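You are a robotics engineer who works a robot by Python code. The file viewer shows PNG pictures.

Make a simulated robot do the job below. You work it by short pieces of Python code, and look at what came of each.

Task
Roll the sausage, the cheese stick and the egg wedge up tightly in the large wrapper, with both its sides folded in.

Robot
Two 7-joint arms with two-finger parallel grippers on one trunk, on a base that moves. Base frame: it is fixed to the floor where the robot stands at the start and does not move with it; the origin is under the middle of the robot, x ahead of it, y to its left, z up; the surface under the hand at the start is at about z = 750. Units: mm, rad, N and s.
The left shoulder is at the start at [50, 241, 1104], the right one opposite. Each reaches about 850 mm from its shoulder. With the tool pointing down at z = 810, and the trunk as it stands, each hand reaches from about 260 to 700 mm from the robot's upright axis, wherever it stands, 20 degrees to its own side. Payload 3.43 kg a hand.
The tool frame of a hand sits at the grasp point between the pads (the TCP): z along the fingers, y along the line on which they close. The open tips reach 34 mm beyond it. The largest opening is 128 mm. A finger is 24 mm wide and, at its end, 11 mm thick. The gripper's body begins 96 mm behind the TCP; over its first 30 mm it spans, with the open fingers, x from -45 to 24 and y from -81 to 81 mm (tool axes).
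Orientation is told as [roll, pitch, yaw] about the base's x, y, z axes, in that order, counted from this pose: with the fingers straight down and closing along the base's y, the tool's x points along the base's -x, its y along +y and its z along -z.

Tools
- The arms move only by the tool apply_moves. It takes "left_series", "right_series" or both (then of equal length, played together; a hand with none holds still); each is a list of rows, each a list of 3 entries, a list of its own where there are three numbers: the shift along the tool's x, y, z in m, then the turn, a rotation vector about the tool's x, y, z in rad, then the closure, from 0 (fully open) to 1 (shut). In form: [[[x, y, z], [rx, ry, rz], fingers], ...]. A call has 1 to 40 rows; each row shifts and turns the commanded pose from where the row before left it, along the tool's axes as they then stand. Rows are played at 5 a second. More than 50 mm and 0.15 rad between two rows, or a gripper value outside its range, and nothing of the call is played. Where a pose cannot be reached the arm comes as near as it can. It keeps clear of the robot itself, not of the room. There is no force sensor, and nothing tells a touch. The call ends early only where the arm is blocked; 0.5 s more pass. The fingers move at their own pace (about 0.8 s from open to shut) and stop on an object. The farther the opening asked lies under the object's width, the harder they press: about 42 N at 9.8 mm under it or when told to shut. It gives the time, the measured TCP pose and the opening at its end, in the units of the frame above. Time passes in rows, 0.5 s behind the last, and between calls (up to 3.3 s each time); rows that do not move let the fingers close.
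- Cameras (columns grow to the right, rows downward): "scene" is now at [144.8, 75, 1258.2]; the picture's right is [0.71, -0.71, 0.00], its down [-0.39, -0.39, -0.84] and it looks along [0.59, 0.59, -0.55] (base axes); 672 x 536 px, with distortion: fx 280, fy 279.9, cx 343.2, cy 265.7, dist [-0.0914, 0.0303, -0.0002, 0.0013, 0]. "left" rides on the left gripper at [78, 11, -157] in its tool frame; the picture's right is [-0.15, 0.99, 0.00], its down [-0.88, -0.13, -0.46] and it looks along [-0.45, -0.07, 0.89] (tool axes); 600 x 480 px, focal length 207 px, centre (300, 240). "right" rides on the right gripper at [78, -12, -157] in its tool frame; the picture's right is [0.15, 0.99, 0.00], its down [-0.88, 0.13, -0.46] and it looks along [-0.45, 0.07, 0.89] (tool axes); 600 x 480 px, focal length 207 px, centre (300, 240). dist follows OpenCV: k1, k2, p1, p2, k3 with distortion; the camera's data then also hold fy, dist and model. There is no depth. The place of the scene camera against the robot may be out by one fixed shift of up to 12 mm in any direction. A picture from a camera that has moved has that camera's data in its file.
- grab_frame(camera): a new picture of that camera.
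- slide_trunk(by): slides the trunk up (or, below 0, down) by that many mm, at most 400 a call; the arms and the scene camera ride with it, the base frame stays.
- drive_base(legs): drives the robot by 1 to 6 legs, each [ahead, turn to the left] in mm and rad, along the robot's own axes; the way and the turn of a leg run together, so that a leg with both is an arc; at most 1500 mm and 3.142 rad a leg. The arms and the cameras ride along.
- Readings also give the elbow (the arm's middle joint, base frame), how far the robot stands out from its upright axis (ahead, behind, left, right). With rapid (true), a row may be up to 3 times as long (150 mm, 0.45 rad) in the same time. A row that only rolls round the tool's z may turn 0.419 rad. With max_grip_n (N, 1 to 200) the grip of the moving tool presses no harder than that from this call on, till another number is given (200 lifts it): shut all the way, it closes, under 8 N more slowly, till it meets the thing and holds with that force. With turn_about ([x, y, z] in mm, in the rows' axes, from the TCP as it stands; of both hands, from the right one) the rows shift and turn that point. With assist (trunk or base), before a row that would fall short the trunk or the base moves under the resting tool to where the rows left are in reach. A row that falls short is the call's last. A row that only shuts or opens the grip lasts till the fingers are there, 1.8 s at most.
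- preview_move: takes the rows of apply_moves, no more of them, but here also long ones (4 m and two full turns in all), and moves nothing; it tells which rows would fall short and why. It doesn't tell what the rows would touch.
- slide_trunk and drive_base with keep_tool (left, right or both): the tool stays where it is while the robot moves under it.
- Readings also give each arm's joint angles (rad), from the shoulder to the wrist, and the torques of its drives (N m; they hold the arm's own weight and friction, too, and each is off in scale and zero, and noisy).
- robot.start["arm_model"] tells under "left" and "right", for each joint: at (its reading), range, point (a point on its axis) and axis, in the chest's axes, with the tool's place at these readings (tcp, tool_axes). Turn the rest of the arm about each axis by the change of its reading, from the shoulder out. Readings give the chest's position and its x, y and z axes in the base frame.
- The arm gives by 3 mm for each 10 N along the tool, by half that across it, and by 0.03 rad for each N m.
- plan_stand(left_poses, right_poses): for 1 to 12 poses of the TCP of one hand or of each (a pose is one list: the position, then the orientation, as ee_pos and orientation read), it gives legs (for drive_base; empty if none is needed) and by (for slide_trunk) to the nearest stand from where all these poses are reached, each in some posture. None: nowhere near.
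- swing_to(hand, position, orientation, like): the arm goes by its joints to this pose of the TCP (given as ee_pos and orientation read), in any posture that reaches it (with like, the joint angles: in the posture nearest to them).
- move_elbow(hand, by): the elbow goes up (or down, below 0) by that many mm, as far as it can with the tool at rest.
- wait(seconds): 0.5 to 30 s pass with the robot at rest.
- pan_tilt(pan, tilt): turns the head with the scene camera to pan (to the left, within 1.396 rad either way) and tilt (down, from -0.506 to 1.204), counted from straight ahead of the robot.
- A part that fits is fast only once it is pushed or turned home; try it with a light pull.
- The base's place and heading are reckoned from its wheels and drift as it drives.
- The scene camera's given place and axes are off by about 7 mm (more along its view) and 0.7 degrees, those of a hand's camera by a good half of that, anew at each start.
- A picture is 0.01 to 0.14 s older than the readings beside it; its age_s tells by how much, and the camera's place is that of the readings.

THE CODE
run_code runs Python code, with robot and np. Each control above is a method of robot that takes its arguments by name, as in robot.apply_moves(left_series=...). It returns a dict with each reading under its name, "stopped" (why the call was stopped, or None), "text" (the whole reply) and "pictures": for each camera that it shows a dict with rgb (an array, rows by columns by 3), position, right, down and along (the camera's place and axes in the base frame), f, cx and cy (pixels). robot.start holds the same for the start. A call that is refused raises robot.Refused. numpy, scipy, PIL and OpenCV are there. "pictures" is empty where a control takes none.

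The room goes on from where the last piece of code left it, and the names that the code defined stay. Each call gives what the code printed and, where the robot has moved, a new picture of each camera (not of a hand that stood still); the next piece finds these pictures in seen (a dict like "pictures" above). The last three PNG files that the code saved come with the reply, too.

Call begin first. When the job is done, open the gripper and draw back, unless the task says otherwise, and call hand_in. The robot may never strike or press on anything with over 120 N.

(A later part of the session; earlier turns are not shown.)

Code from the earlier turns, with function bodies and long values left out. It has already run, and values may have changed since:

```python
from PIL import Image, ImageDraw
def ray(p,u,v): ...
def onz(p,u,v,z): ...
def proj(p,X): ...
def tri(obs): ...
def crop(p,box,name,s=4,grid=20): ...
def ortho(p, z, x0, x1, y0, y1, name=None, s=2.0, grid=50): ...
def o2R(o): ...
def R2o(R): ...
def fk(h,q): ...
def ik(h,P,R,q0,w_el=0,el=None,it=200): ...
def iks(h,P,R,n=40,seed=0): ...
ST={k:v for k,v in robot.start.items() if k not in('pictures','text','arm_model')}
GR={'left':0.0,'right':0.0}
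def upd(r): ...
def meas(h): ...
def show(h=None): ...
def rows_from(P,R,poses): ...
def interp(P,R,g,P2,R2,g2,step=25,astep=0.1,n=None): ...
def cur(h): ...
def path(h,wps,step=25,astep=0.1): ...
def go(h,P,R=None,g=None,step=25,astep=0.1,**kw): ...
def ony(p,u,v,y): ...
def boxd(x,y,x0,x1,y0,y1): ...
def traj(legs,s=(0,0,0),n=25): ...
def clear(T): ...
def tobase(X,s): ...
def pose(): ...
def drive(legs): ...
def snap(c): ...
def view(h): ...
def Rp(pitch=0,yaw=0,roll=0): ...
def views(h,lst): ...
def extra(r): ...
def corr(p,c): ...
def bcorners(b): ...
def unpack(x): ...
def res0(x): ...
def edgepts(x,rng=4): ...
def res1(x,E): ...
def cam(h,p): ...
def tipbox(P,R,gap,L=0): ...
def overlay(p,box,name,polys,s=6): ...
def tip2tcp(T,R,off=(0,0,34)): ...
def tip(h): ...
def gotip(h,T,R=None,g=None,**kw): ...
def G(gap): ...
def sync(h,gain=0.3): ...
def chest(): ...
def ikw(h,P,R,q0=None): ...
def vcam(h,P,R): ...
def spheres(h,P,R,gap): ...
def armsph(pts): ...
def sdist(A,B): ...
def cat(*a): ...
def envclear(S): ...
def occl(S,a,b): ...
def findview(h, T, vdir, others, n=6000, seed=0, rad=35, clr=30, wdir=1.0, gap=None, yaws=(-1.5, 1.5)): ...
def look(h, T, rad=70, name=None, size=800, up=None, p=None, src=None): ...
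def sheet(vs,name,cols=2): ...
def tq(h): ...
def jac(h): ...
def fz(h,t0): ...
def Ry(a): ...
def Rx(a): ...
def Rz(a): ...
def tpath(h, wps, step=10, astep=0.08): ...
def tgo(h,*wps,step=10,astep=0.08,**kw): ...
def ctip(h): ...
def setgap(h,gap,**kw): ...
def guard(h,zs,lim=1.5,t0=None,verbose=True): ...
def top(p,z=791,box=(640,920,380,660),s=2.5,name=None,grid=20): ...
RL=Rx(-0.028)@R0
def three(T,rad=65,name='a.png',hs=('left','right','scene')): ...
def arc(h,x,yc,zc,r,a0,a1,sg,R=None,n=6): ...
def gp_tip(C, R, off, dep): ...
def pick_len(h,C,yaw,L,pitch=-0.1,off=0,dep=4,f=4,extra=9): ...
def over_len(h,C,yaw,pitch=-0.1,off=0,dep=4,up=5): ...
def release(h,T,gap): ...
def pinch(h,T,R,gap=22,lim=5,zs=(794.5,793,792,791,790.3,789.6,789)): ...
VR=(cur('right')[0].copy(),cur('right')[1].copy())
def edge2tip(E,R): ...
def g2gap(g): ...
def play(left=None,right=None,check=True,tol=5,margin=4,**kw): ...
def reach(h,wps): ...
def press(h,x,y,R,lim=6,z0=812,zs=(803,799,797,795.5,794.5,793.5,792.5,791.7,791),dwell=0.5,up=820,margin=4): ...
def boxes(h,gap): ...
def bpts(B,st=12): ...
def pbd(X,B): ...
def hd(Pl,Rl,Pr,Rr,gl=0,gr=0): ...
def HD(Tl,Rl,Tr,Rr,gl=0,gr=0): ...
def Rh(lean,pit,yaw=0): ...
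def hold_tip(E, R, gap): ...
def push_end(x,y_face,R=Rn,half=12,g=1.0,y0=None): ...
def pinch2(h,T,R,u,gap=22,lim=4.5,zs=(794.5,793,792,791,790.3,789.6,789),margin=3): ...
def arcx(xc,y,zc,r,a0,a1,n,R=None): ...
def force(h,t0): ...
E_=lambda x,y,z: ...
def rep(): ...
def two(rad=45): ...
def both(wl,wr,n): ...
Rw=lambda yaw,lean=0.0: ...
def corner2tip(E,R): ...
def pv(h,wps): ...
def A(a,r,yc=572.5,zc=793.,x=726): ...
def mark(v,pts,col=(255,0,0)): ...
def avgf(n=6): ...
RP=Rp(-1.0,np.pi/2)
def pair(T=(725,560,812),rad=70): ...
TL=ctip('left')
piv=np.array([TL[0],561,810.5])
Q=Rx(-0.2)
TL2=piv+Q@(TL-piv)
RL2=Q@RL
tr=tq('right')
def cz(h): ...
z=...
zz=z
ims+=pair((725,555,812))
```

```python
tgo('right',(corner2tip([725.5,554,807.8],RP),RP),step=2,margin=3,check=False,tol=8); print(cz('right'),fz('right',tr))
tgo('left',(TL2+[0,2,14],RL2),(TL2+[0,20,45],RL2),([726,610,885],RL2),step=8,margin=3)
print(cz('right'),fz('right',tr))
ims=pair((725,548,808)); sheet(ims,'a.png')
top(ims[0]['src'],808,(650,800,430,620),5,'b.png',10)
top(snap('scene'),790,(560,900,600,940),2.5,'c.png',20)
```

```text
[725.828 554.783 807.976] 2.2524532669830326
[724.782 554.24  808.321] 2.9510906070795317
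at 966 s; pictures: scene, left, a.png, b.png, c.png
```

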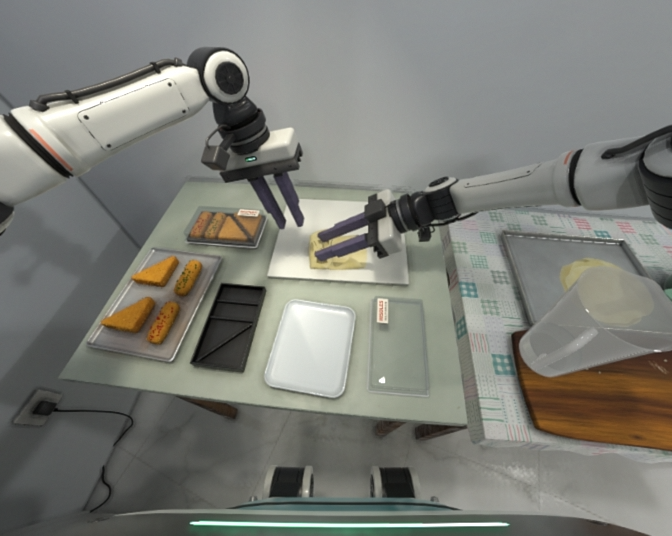

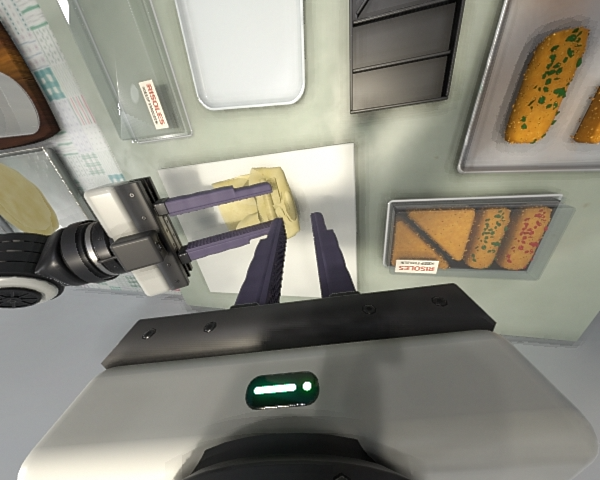

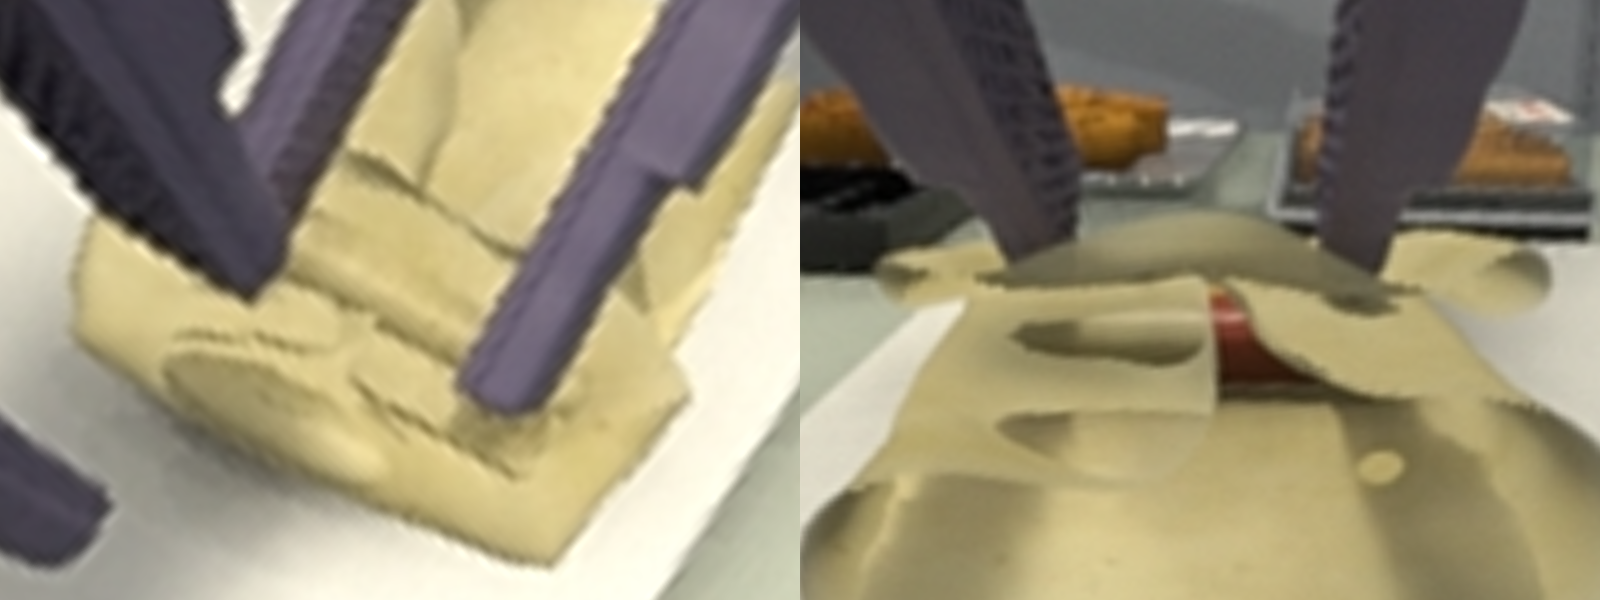

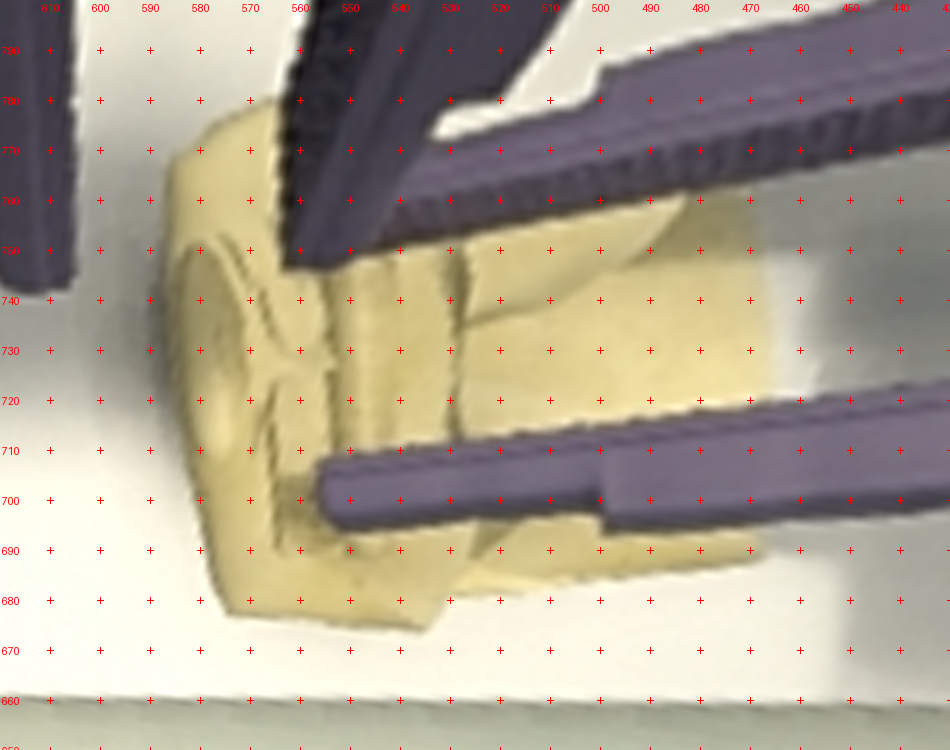

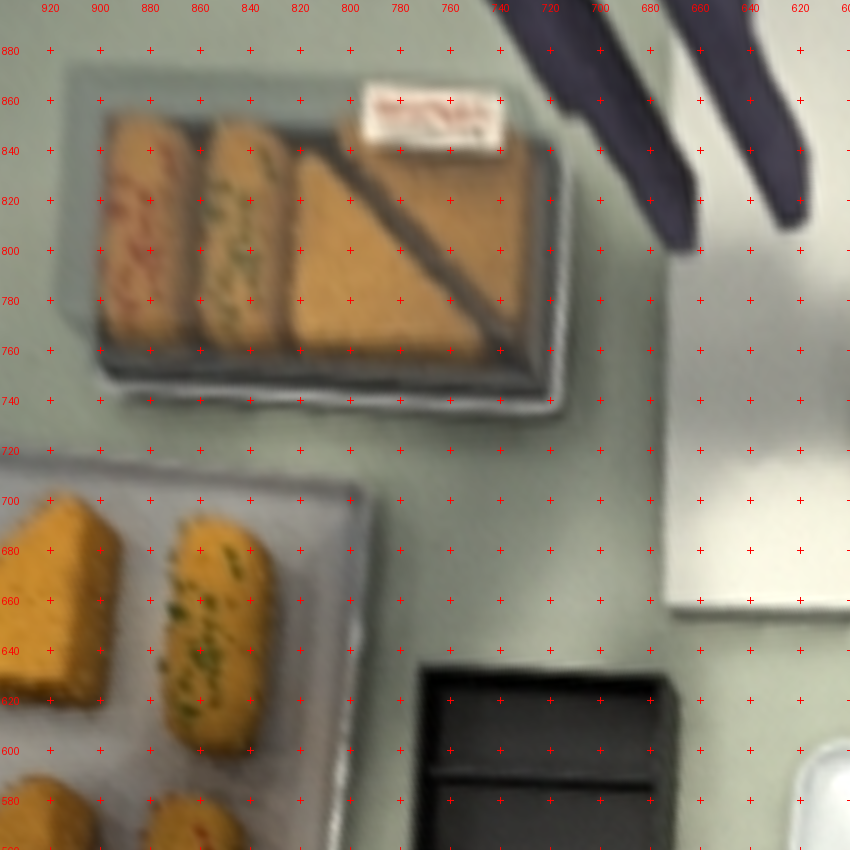

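```python
print(ST['left_joint angles'] if 'left_joint angles' in ST else [k for k in ST])
print([ (j['range']) for j in robot.start['arm_model']['left']['joints']] if 'joints' in robot.start['arm_model']['left'] else robot.start['arm_model']['left'].keys())
B0=np.r_[pose()[:2],0]
def virt(T,R,turn=0,dz=0):
    Q=Rz(-turn); return (B0+Q@(np.array(T,float)-B0)-np.array([0,0,dz]),Q@R)
def RA(phi): return Rx(phi)@Rp(0,-np.pi/2)   # phi<0: hand toward +y
def RB(phi): return Rx(phi)@Rp(0,np.pi/2)
print(RA(-0.9)[:,2],Rp(-0.9,-np.pi/2)[:,2])
def pvlong(h,wps):
    P,R=cur(h); pts=[(tip2tcp(np.array(w[0],float),w[1]),w[1],GR[h]) for w in wps]
    return robot.preview_move(**{h+'_series':rows_from(P,R,pts)})['text'][:420]
for nm,RF,a0,a1 in (('A',RA,-0.9,1.25),('B',RB,-1.1,1.0)):
    for turn,dz,yend in ((0,0,600),(0,-80,600),(-0.3,-80,600),(-0.3,0,600)):
        w=[virt([724,600,880],RF(-0.4),turn,dz),virt([724,545,805],RF(a0),turn,dz)]+[virt([724,545+(yend-545)*k/8,812],RF(a0+(a1-a0)*k/8),turn,dz) for k in range(1,9)]
        print(nm,turn,dz,pvlong('left',w).replace('\n',' '))
```

```text
[1.393, 0.454, -1.375, 1.26, 1.55, -1.48, 0.73]
dict_keys(['at', 'range', 'point', 'axis', 'slides', 'tcp', 'tool_axes'])
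[ 0.    -0.783 -0.622] [ 0.    -0.783 -0.622]
A 0 0 left hand would fall short: row 8, 9, 10 (row 8: the arm would meet the robot's body; short by 3.0 mm and 0.157 rad; no clear posture reaches the last pose from here; with assist the robot looks for a place from which the rows are in reach)
A 0 -80 left hand would fall short: row 8, 9, 10 (row 8: the arm would meet the robot's body; short by 1.0 mm and 0.07 rad; no clear posture reaches the last pose from here; it does with the tool turned by [-0.367, -0.122, -0.349] rad about the base axes; with assist the robot looks for a place from which the rows are in reach)
A -0.3 -80 every row is in reach
A -0.3 0 left hand would fall short: row 10 (row 10: the arm is stretched; short by 6.0 mm and 0.175 rad; no clear posture reaches the last pose from here; it does with the base 100.0 mm ahead and 0.0 to the left; it does with the tool turned by [0.052, -0.157, -0.489] rad about the base axes; with assist the robot looks for a place from which the rows are in reach)
B 0 0 left hand would fall short: row 9, 10 (row 9: the arm would meet the other arm; short by 4.0 mm and 0.227 rad; no clear posture reaches the last pose from here; it does with the tool turned by [0.0, -0.279, -0.436] rad about the base axes; with assist the robot looks for a place from which the rows are in reach)
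B 0 -80 left hand would fall short: row 9, 10 (row 9: the arm would meet the robot's body; short by 2.0 mm and 0.087 rad; no clear posture reaches the last pose from here; it does with the tool turned by [0.0, -0.279, -0.436] rad about the base axes; with assist the robot looks for a place from which the rows are in reach)
B -0.3 -80 every row is in reach
B -0.3 0 every row is in reach
at 966 s; pictures: scene
```

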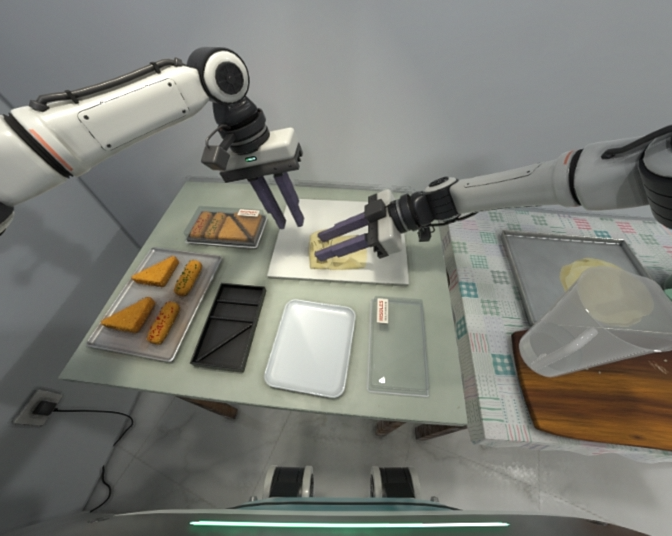

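```python
RK=RB(-1.08)
def c2t(E,R):  # lowest finger corner -> fingertip centre
    s=1 if R[2,0]<0 else -1
    return np.array(E,float)-12*s*R[:,0]
def cz(h):
    P,R=meas(h); s=1 if R[2,0]<0 else -1
    return tip(h)+12*s*R[:,0]
def lowest(h,T,R,gap,sel):
    X=bpts(boxes(h,gap),8)@R.T+tip2tcp(np.array(T,float),R); X=X[sel(X)]; return X[np.argmin(X[:,2])] if len(X) else None
Tk=c2t([725.5,562,810],RK)
print(Tk,'over clear box',lowest('left',Tk,RK,0,lambda X:(X[:,1]>705)&(X[:,0]>735)), 'board',lowest('left',Tk,RK,0,lambda X:(X[:,1]>620)))
print([float(HD(c2t([725.5,y,z],RK),RK,ctip('right'),RP,0,42)) for y,z in ((590,830),(575,822),(562,816),(562,810))])
tgo('left',([726,615,885],RB(-0.35),1.0),step=15,astep=0.12,max_grip_n=200)
tgo('left',(c2t([725.5,605,850],RK),RK),(c2t([725.5,590,832],RK),RK),step=12,astep=0.08)
print(cz('left'),ST['left_elbow'] if 'left_elbow' in ST else '')
ims=pair((725,555,808)); sheet(ims,'a.png')
```

```text
[725.5   556.344 820.583] over clear box [806.5   705.438 849.238] board [750.5   626.238 841.495]
[23.3, 10.4, 9.5, 9.5]
[725.54  589.243 831.416] [436.4, 875.4, 1024.5]
at 972 s; pictures: scene, left, a.png
```

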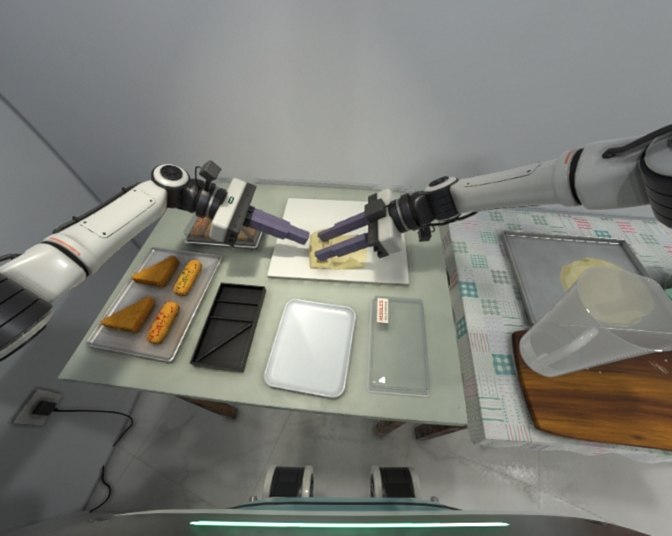

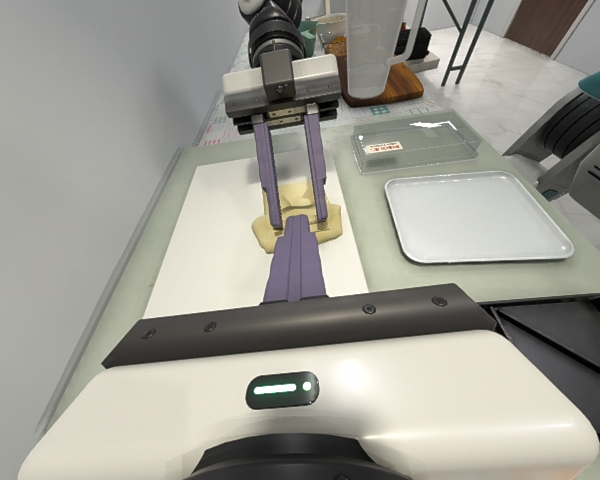

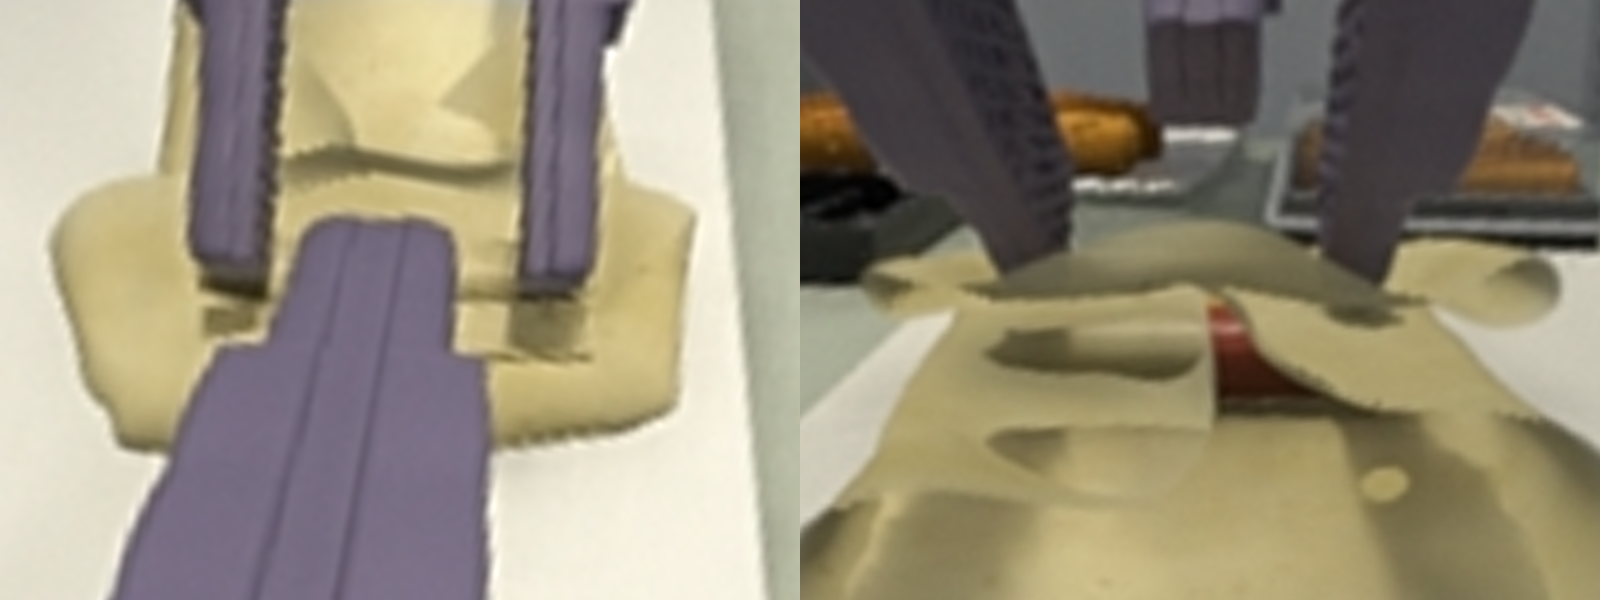

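```python
tgo('left',(c2t([725.5,570,822],RK),RK),(c2t([725.5,559,816],RK),RK),step=6); sync('left'); tl=tq('left')
for z in (813,811.5,810.3,809.3):
    tgo('left',(c2t([725.5,559,z],RK),RK),step=3,check=False,tol=8); f=fz('left',tl); print(z,cz('left'),round(f,1))
    if f>1.2: break
ZK=z
tgo('right',(corner2tip([725.5,552,818],RP),RP),(corner2tip([725.5,520,835],RP),RP),(corner2tip([725.5,470,850],RP),RP),step=8,margin=3)
pl=cam('left',snap('left')); pr=cam('right',snap('right'))
a=top(pl,793.5,(660,790,430,610),5,None,10); b=top(pl,808,(660,790,430,610),5,None,10); c=top(pr,793.5,(660,790,430,610),5,None,10)
sheet([a,b,c,Image.fromarray(look('right',[725,545,805],70,size=866)['rgb'])],'a.png')
```

```text
813 [725.482 559.317 811.741] -0.3
811.5 [725.682 558.617 812.341] -0.0
810.3 [725.582 558.417 809.241] -0.2
809.3 [725.282 558.317 808.941] 0.0
at 980 s; pictures: scene, right, left, a.png
```

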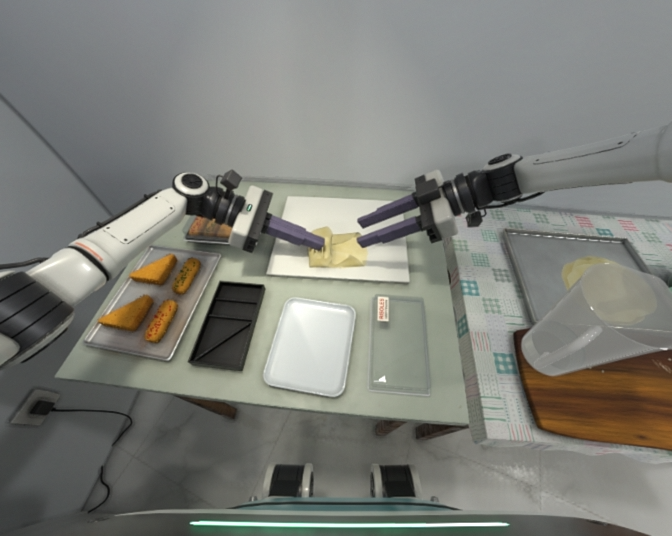

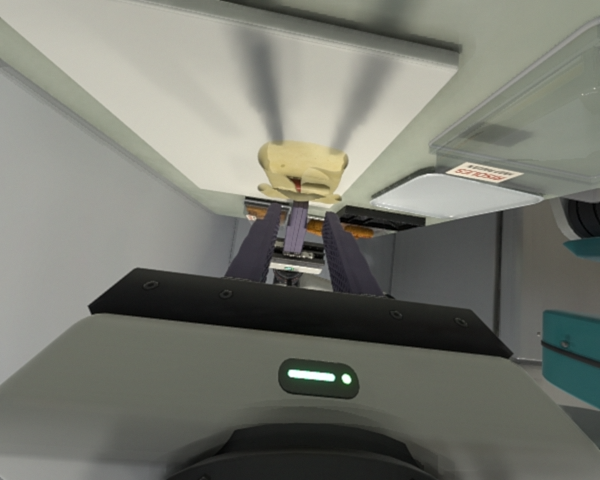

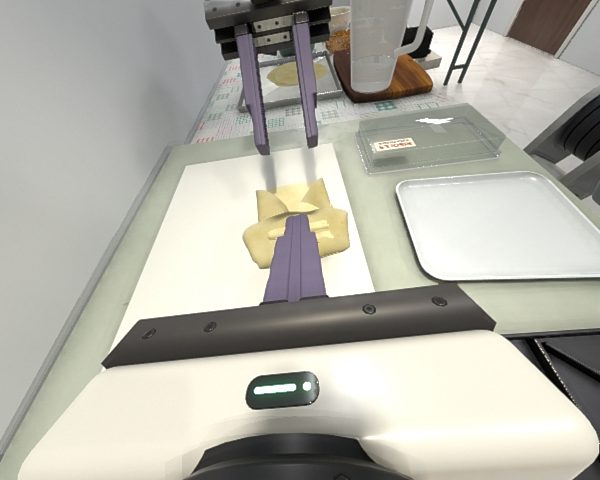

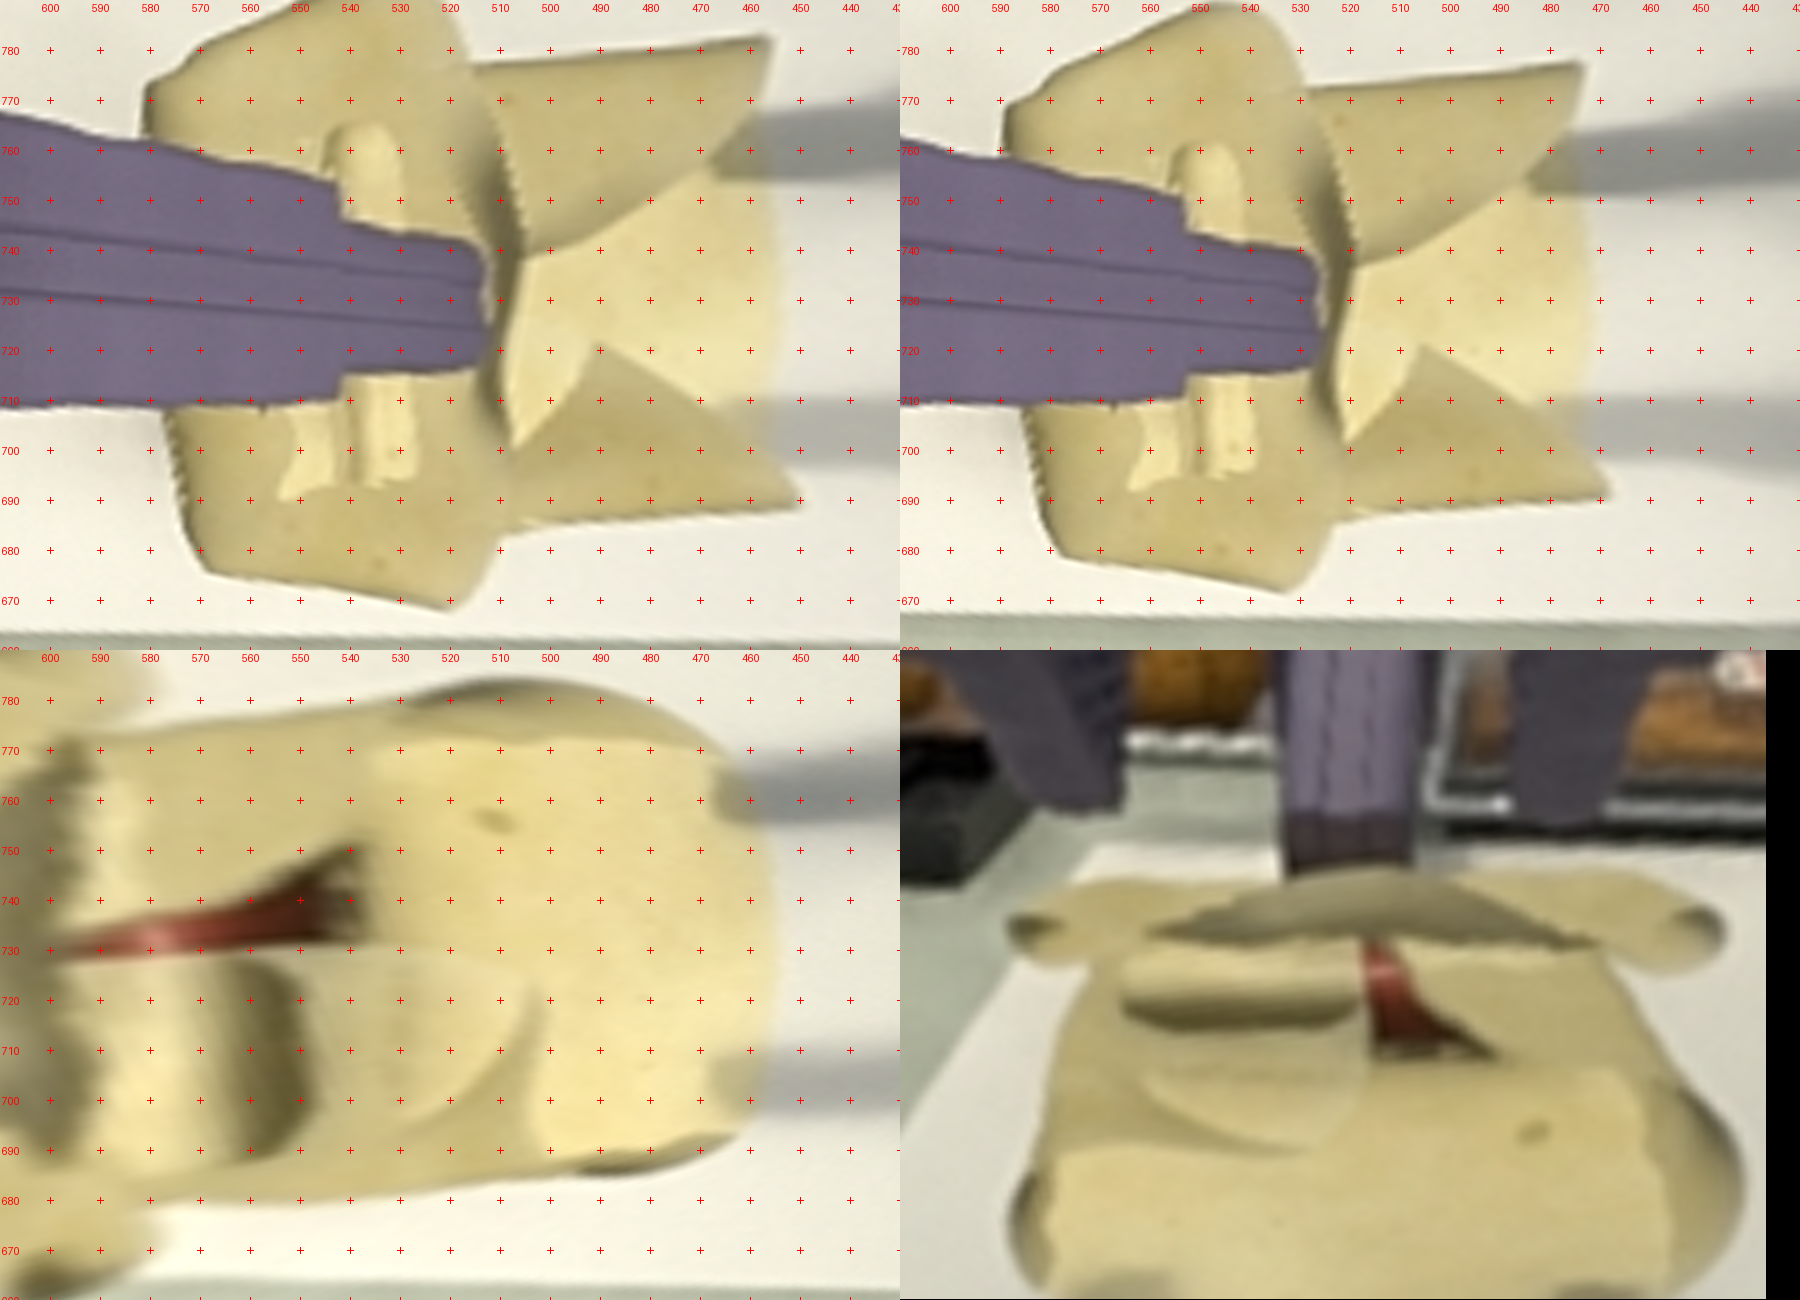

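```python
RS=Rx(0.085)@Rp(0,0)
def stoptip(g,ys,zc):  # ys: outer face of rear finger; zc: height of the front finger's contact
    yh=RS[:,1]; return np.array([726,ys-(g/2+11)*yh[1],zc+(g/2+9)*yh[2]])
print(RS[:,1],stoptip(38,535.5,793.2),HD(ctip('left'),RK,stoptip(38,535.5,793.2),RS,0,38),HD(ctip('left'),RK,stoptip(38,529,830),RS,0,38))
tgo('right',([726,470,870],Rx(0.4)@Rp(0,0.7),G(38)),(stoptip(38,522,850),RS),step=15,astep=0.1,max_grip_n=200)
tgo('right',(stoptip(38,527,825),RS),(stoptip(38,527,806),RS),step=8,margin=3)
ims=pair((725,530,803),75)
tgo('right',(stoptip(38,528,797),RS),(stoptip(38,535,796.5),RS),step=3,margin=3)
ims+=pair((725,530,803),75); sheet(ims,'a.png'); print(tip('right'),ST['right_orientation'],ST['right_finger_gap'])
```

```text
[0.    0.996 0.085] [726.    505.608 795.577] 6.9 18.7
Traceback (most recent call last):
  File "code182", line 5, in <module>
    tgo('right',([726,470,870],Rx(0.4)@Rp(0,0.7),G(38)),(stoptip(38,522,850),RS),step=15,astep=0.1,max_grip_n=200)
    ~~~^^^^^^^^^^^^^^^^^^^^^^^^^^^^^^^^^^^^^^^^^^^^^^^^^^^^^^^^^^^^^^^^^^^^^^^^^^^^^^^^^^^^^^^^^^^^^^^^^^^^^^^^^^^
  File "code30", line 14, in tgo
    def tgo(h,*wps,step=10,astep=0.08,**kw): return play(**{h:tpath(h,wps,step,astep)},**kw)
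                                                    ~~~~^^^^^^^^^^^^^^^^^^^^^^^^^^^^^^^^^^^^
  File "code108", line 15, in play
    return _play0(left=left,right=right,check=check,tol=tol,**kw)
  File "code22", line 18, in play
    raise RuntimeError('preview: '+pv['text'])
RuntimeError: preview: right hand would fall short: row 5, 6, 7, 8, 9, 10, 11, 13, 15, 17, 19 (row 5: joint 3, 5 at its end (1 is at the shoulder); short by 2.0 mm and 0.07 rad; another posture of the arm reaches the last pose; with assist the robot looks for a place from which the rows are in reach)
at 980 s; pictures: scene
```

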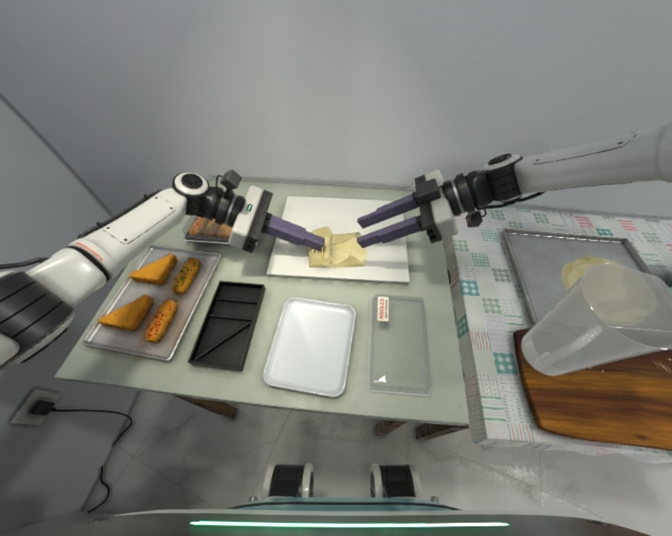

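```python
print(ST['right_joint angles'],np.round(robot.start['arm_model']['right']['range'],2).tolist(),ST['right_elbow'])
Tf=stoptip(38,522,850)
cands={
'viaVR':[([770,470,870],Rp(-0.95,1.4)),(VR[0]+34*VR[1][:,2],VR[1]),([780,440,900],Rx(0.3)@Rp(-0.3,0)),(Tf,RS)],
'upright first':[([726,470,870],Rx(0.1)@Rp(0,np.pi/2)),(Tf,RS)],
'yaw first':[([726,470,870],Rx(0.9)@Rp(0,0)),(Tf,RS)],
'yaw pi':[([726,470,870],Rx(0.5)@Rp(0,2.4)),(Tf,Rx(0.085)@Rp(0,np.pi))],
}
for k,w in cands.items(): print(k,pvlong('right',w))
```

```text
[1.71, 0.461, -2.464, 1.264, -2.793, -0.764, -2.054] [[-1.15, 2.97], [-0.4, 2.57], [-2.57, 2.57], [0.03, 2.51], [-2.86, 2.86], [-2.01, 2.01], [-3.0, 3.0]] [525.1, 131.1, 1195.4]
viaVR every row is in reach
upright first right hand would fall short: row 1, 2 (row 1: joint 3, 5 at its end (1 is at the shoulder); short by 25.0 mm and 0.733 rad; another posture of the arm reaches the last pose; with assist the robot looks for a place from which the rows are in reach)
yaw first right hand would fall short: row 2 (row 2: joint 3, 5 at its end (1 is at the shoulder); short by 41.0 mm and 0.768 rad; another posture of the arm reaches the last pose; with assist the robot looks for a place from which the rows are in reach)
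yaw pi right hand would fall short: row 1, 2 (row 1: joint 3, 5 at its end (1 is at the shoulder); short by 15.0 mm and 0.646 rad; another posture of the arm reaches the last pose; with assist the robot looks for a place from which the rows are in reach)
at 980 s; pictures: scene
```

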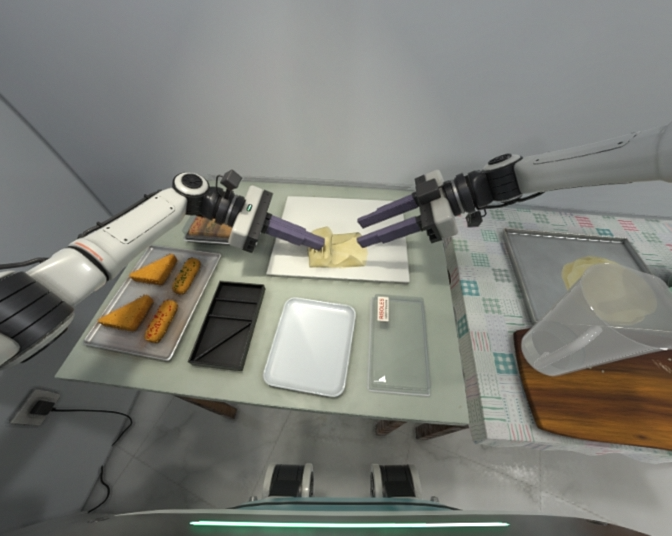

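```python
w=cands['viaVR']
tgo('right',(w[0][0],w[0][1],G(38)),w[1],step=25,astep=0.12,max_grip_n=200)
print(ST['right_joint angles'])
tgo('right',w[2],w[3],step=20,astep=0.1)
print(ST['right_joint angles'],tip('right'))
tgo('right',(stoptip(38,527,825),RS),(stoptip(38,527,806),RS),step=8,margin=3)
ims=pair((725,530,803),75)
sheet(ims,'a.png'); print(tip('right'),ST['right_orientation'],ST['right_finger_gap'])
```

```text
[1.569, 0.693, -2.056, 1.501, -2.482, 0.059, -1.948]
[1.737, 0.093, -2.077, 1.107, -1.129, 1.15, -2.211] [725.232 492.888 851.432]
[725.938 496.42  807.526] [0.086, -0.004, -0.001] 37.6
at 987 s; pictures: scene, right, a.png
```

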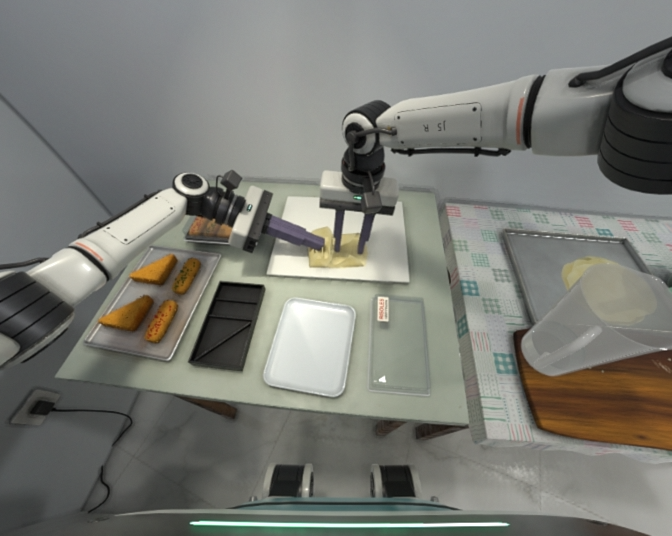

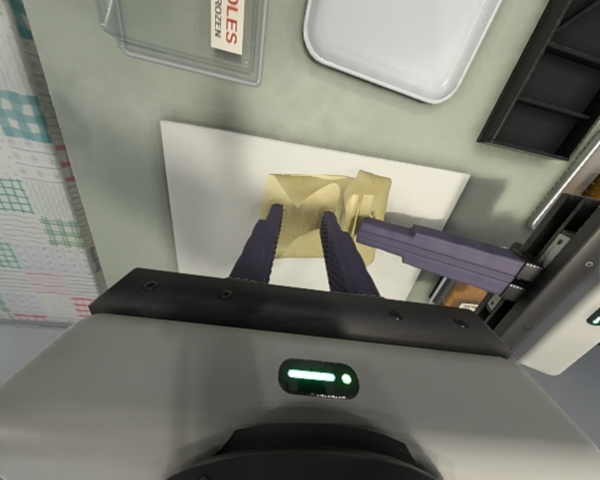

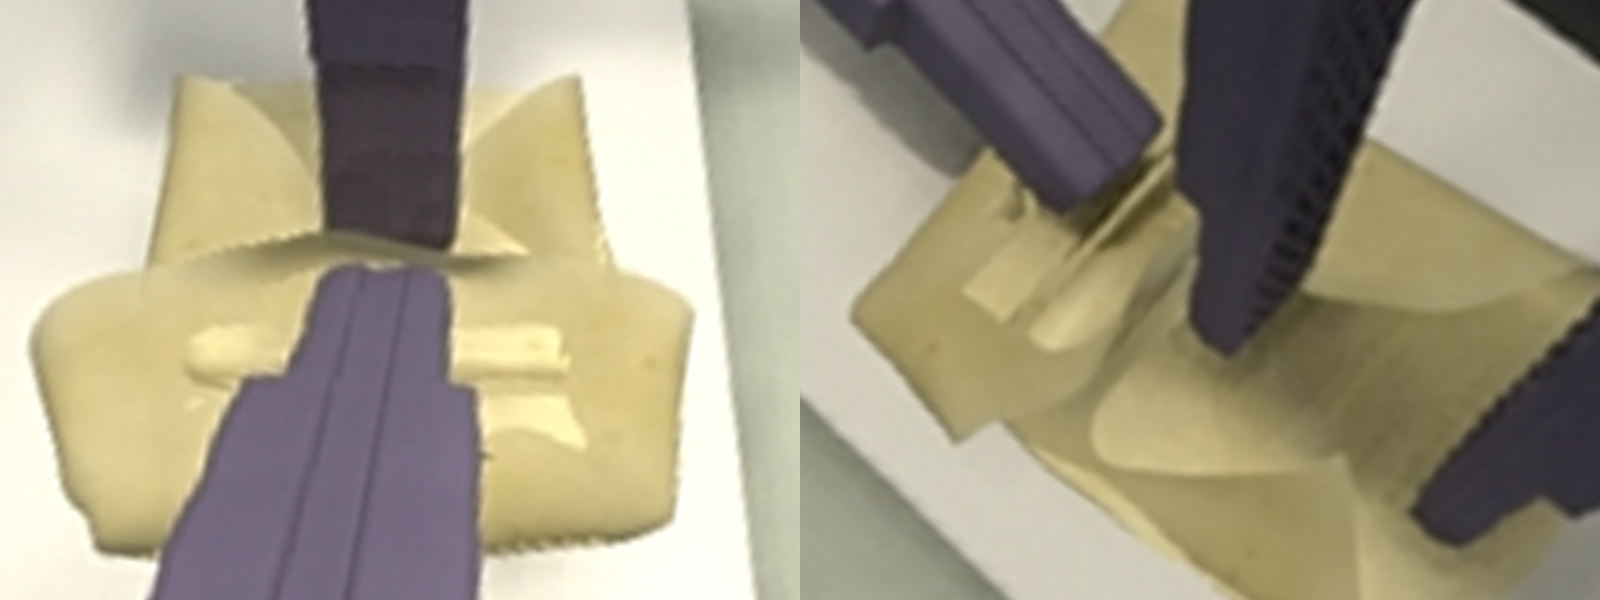

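```python
sync('right')
tgo('right',(stoptip(38,528,797.5),RS),(stoptip(38,535,797),RS),step=3,margin=3); trs=tq('right')
for z in (795,793.7,792.7,792,791.4,790.8):
    tgo('right',(stoptip(38,535,z),RS),step=3,check=False,tol=8,margin=3); f=fz('right',trs); print(z,tip('right'),round(f,1))
    if f>2: break
ZS=z
tgo('left',(c2t([725.5,559,811.5],RK),RK),step=3,check=False,margin=3)
def tops(box=(660,790,420,600)):
    pr=cam('right',snap('right')); return [top(pr,793.5,box,5,None,10),top(pr,808,box,5,None,10)]
ims=tops()
def drag(g0,g1,ys=535):
    n=int(abs(g1-g0)/3.3+0.5)
    for g in np.linspace(g0,g1,n+1)[1:]:
        tgo('right',(ctip('right'),None,G(g)),(stoptip(g,ys,ZS),RS,G(g)),step=3,check=False,tol=8,margin=3,max_grip_n=200)
    print(ST['right_finger_gap'],tip('right'),force('right',trs))
drag(38,48); ims+=tops(); sheet(ims,'a.png')
```

```text
795 [726.938 505.788 797.132] 1.3
793.7 [726.538 505.588 797.132] 2.1
47.6 [725.999 502.82  796.726] [ 0.6 -1.5 -3.6]
at 993 s; pictures: scene, right, a.png
```

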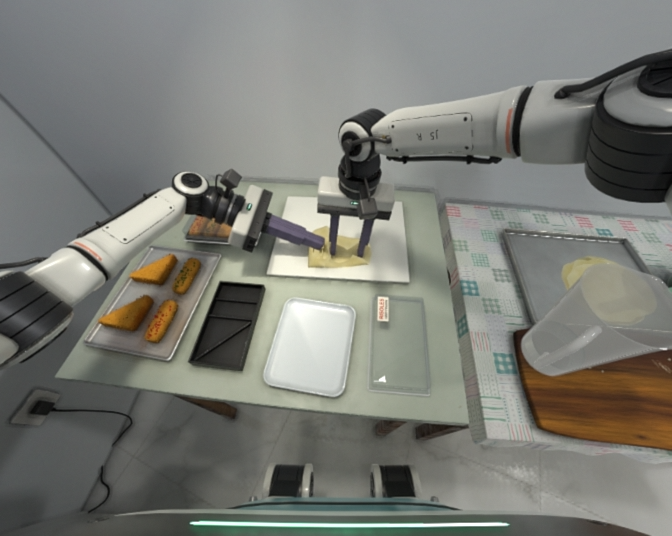

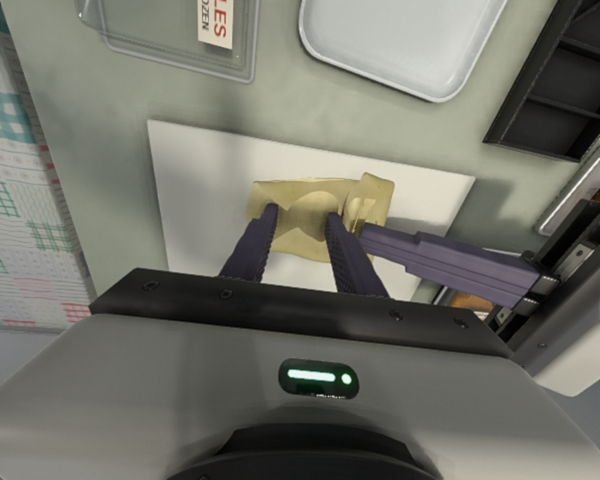

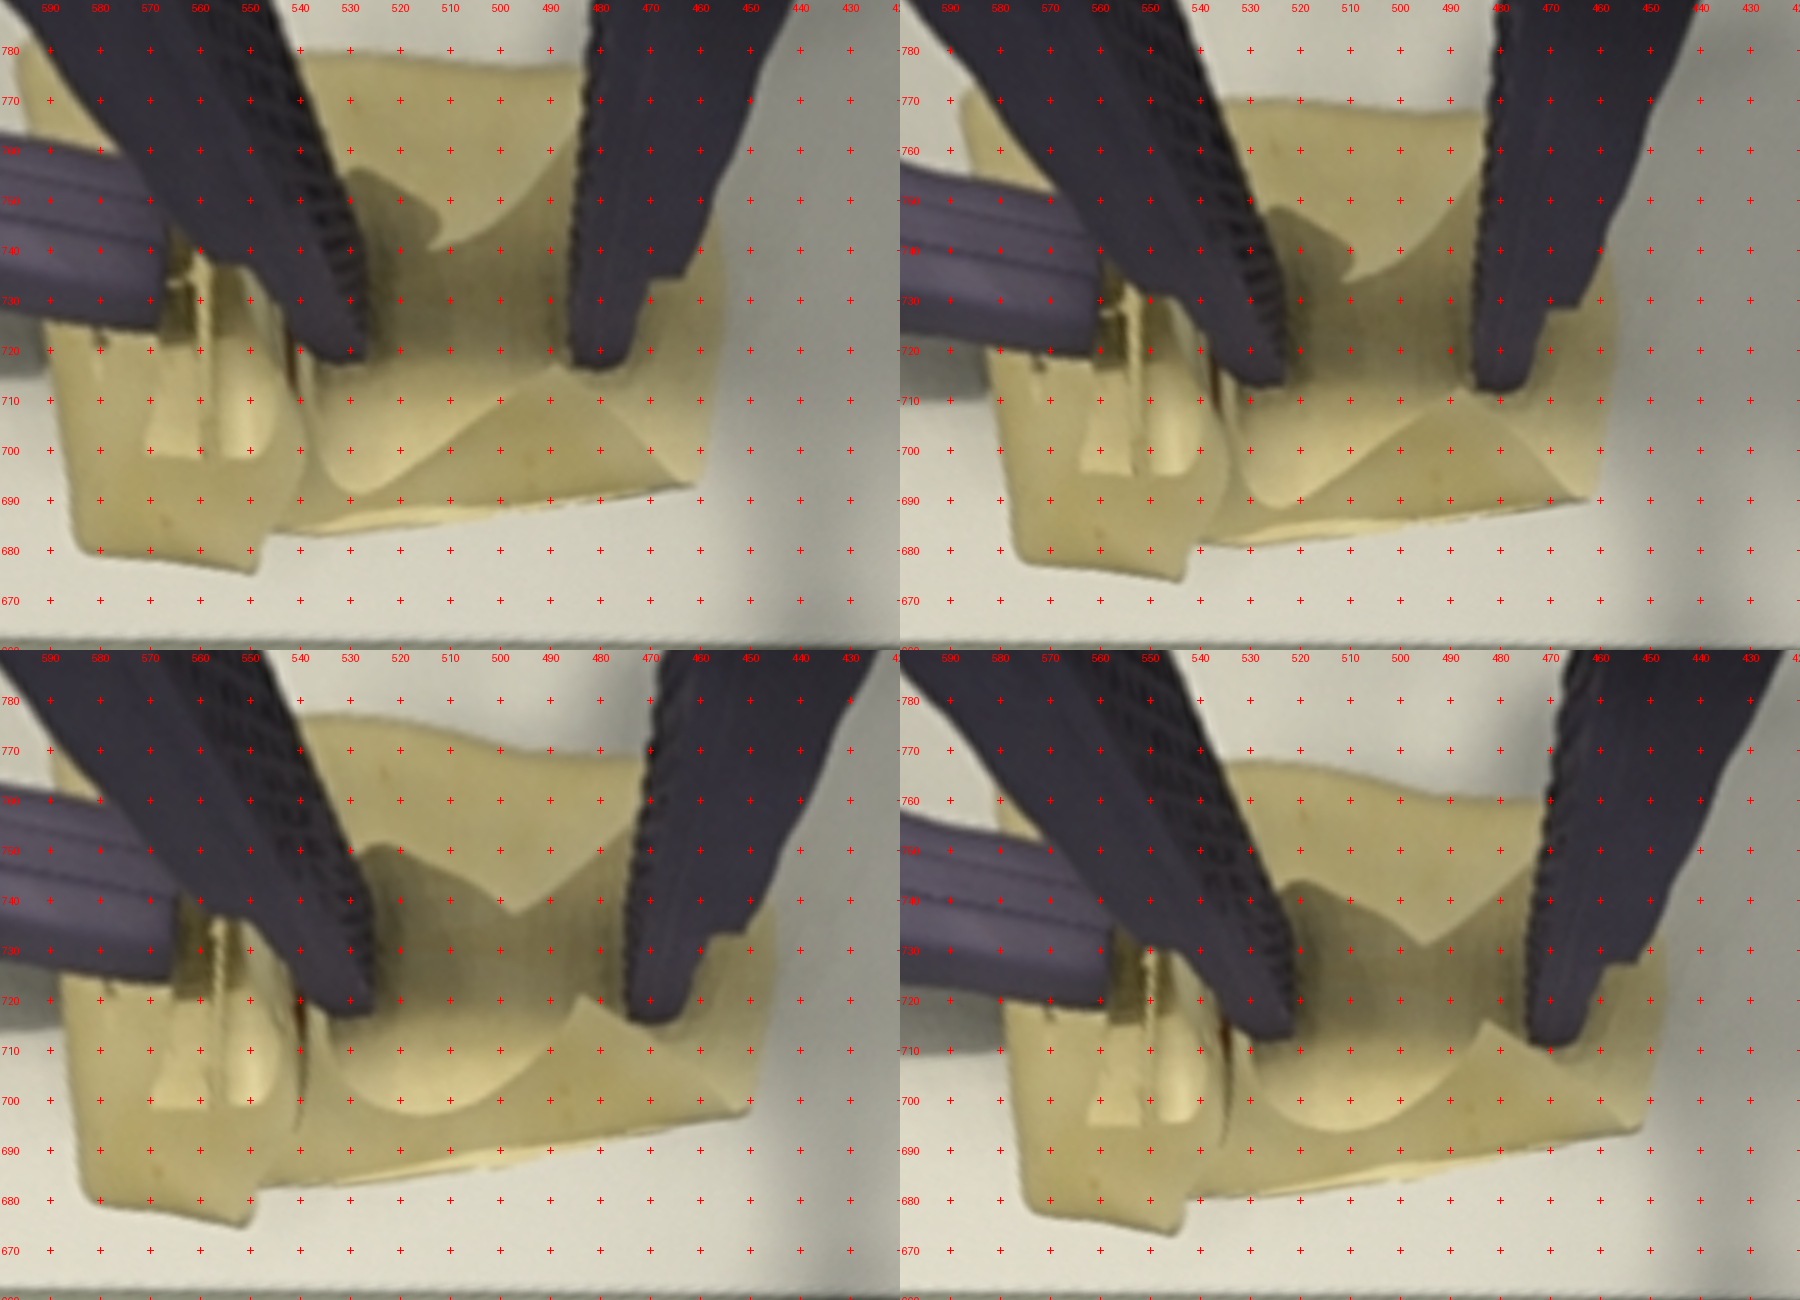

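```python
tgo('right',(stoptip(48,535,797.5),RS),step=2,check=False,margin=3); print(force('right',trs))
ims=tops()+pair((725,540,803),75); ims=[i if not isinstance(i,dict) else Image.fromarray(i['rgb']) for i in ims]; sheet(ims,'a.png')
```

```text
[ 0.3 -0.7  0.4]
at 994 s; pictures: scene, right, a.png
```

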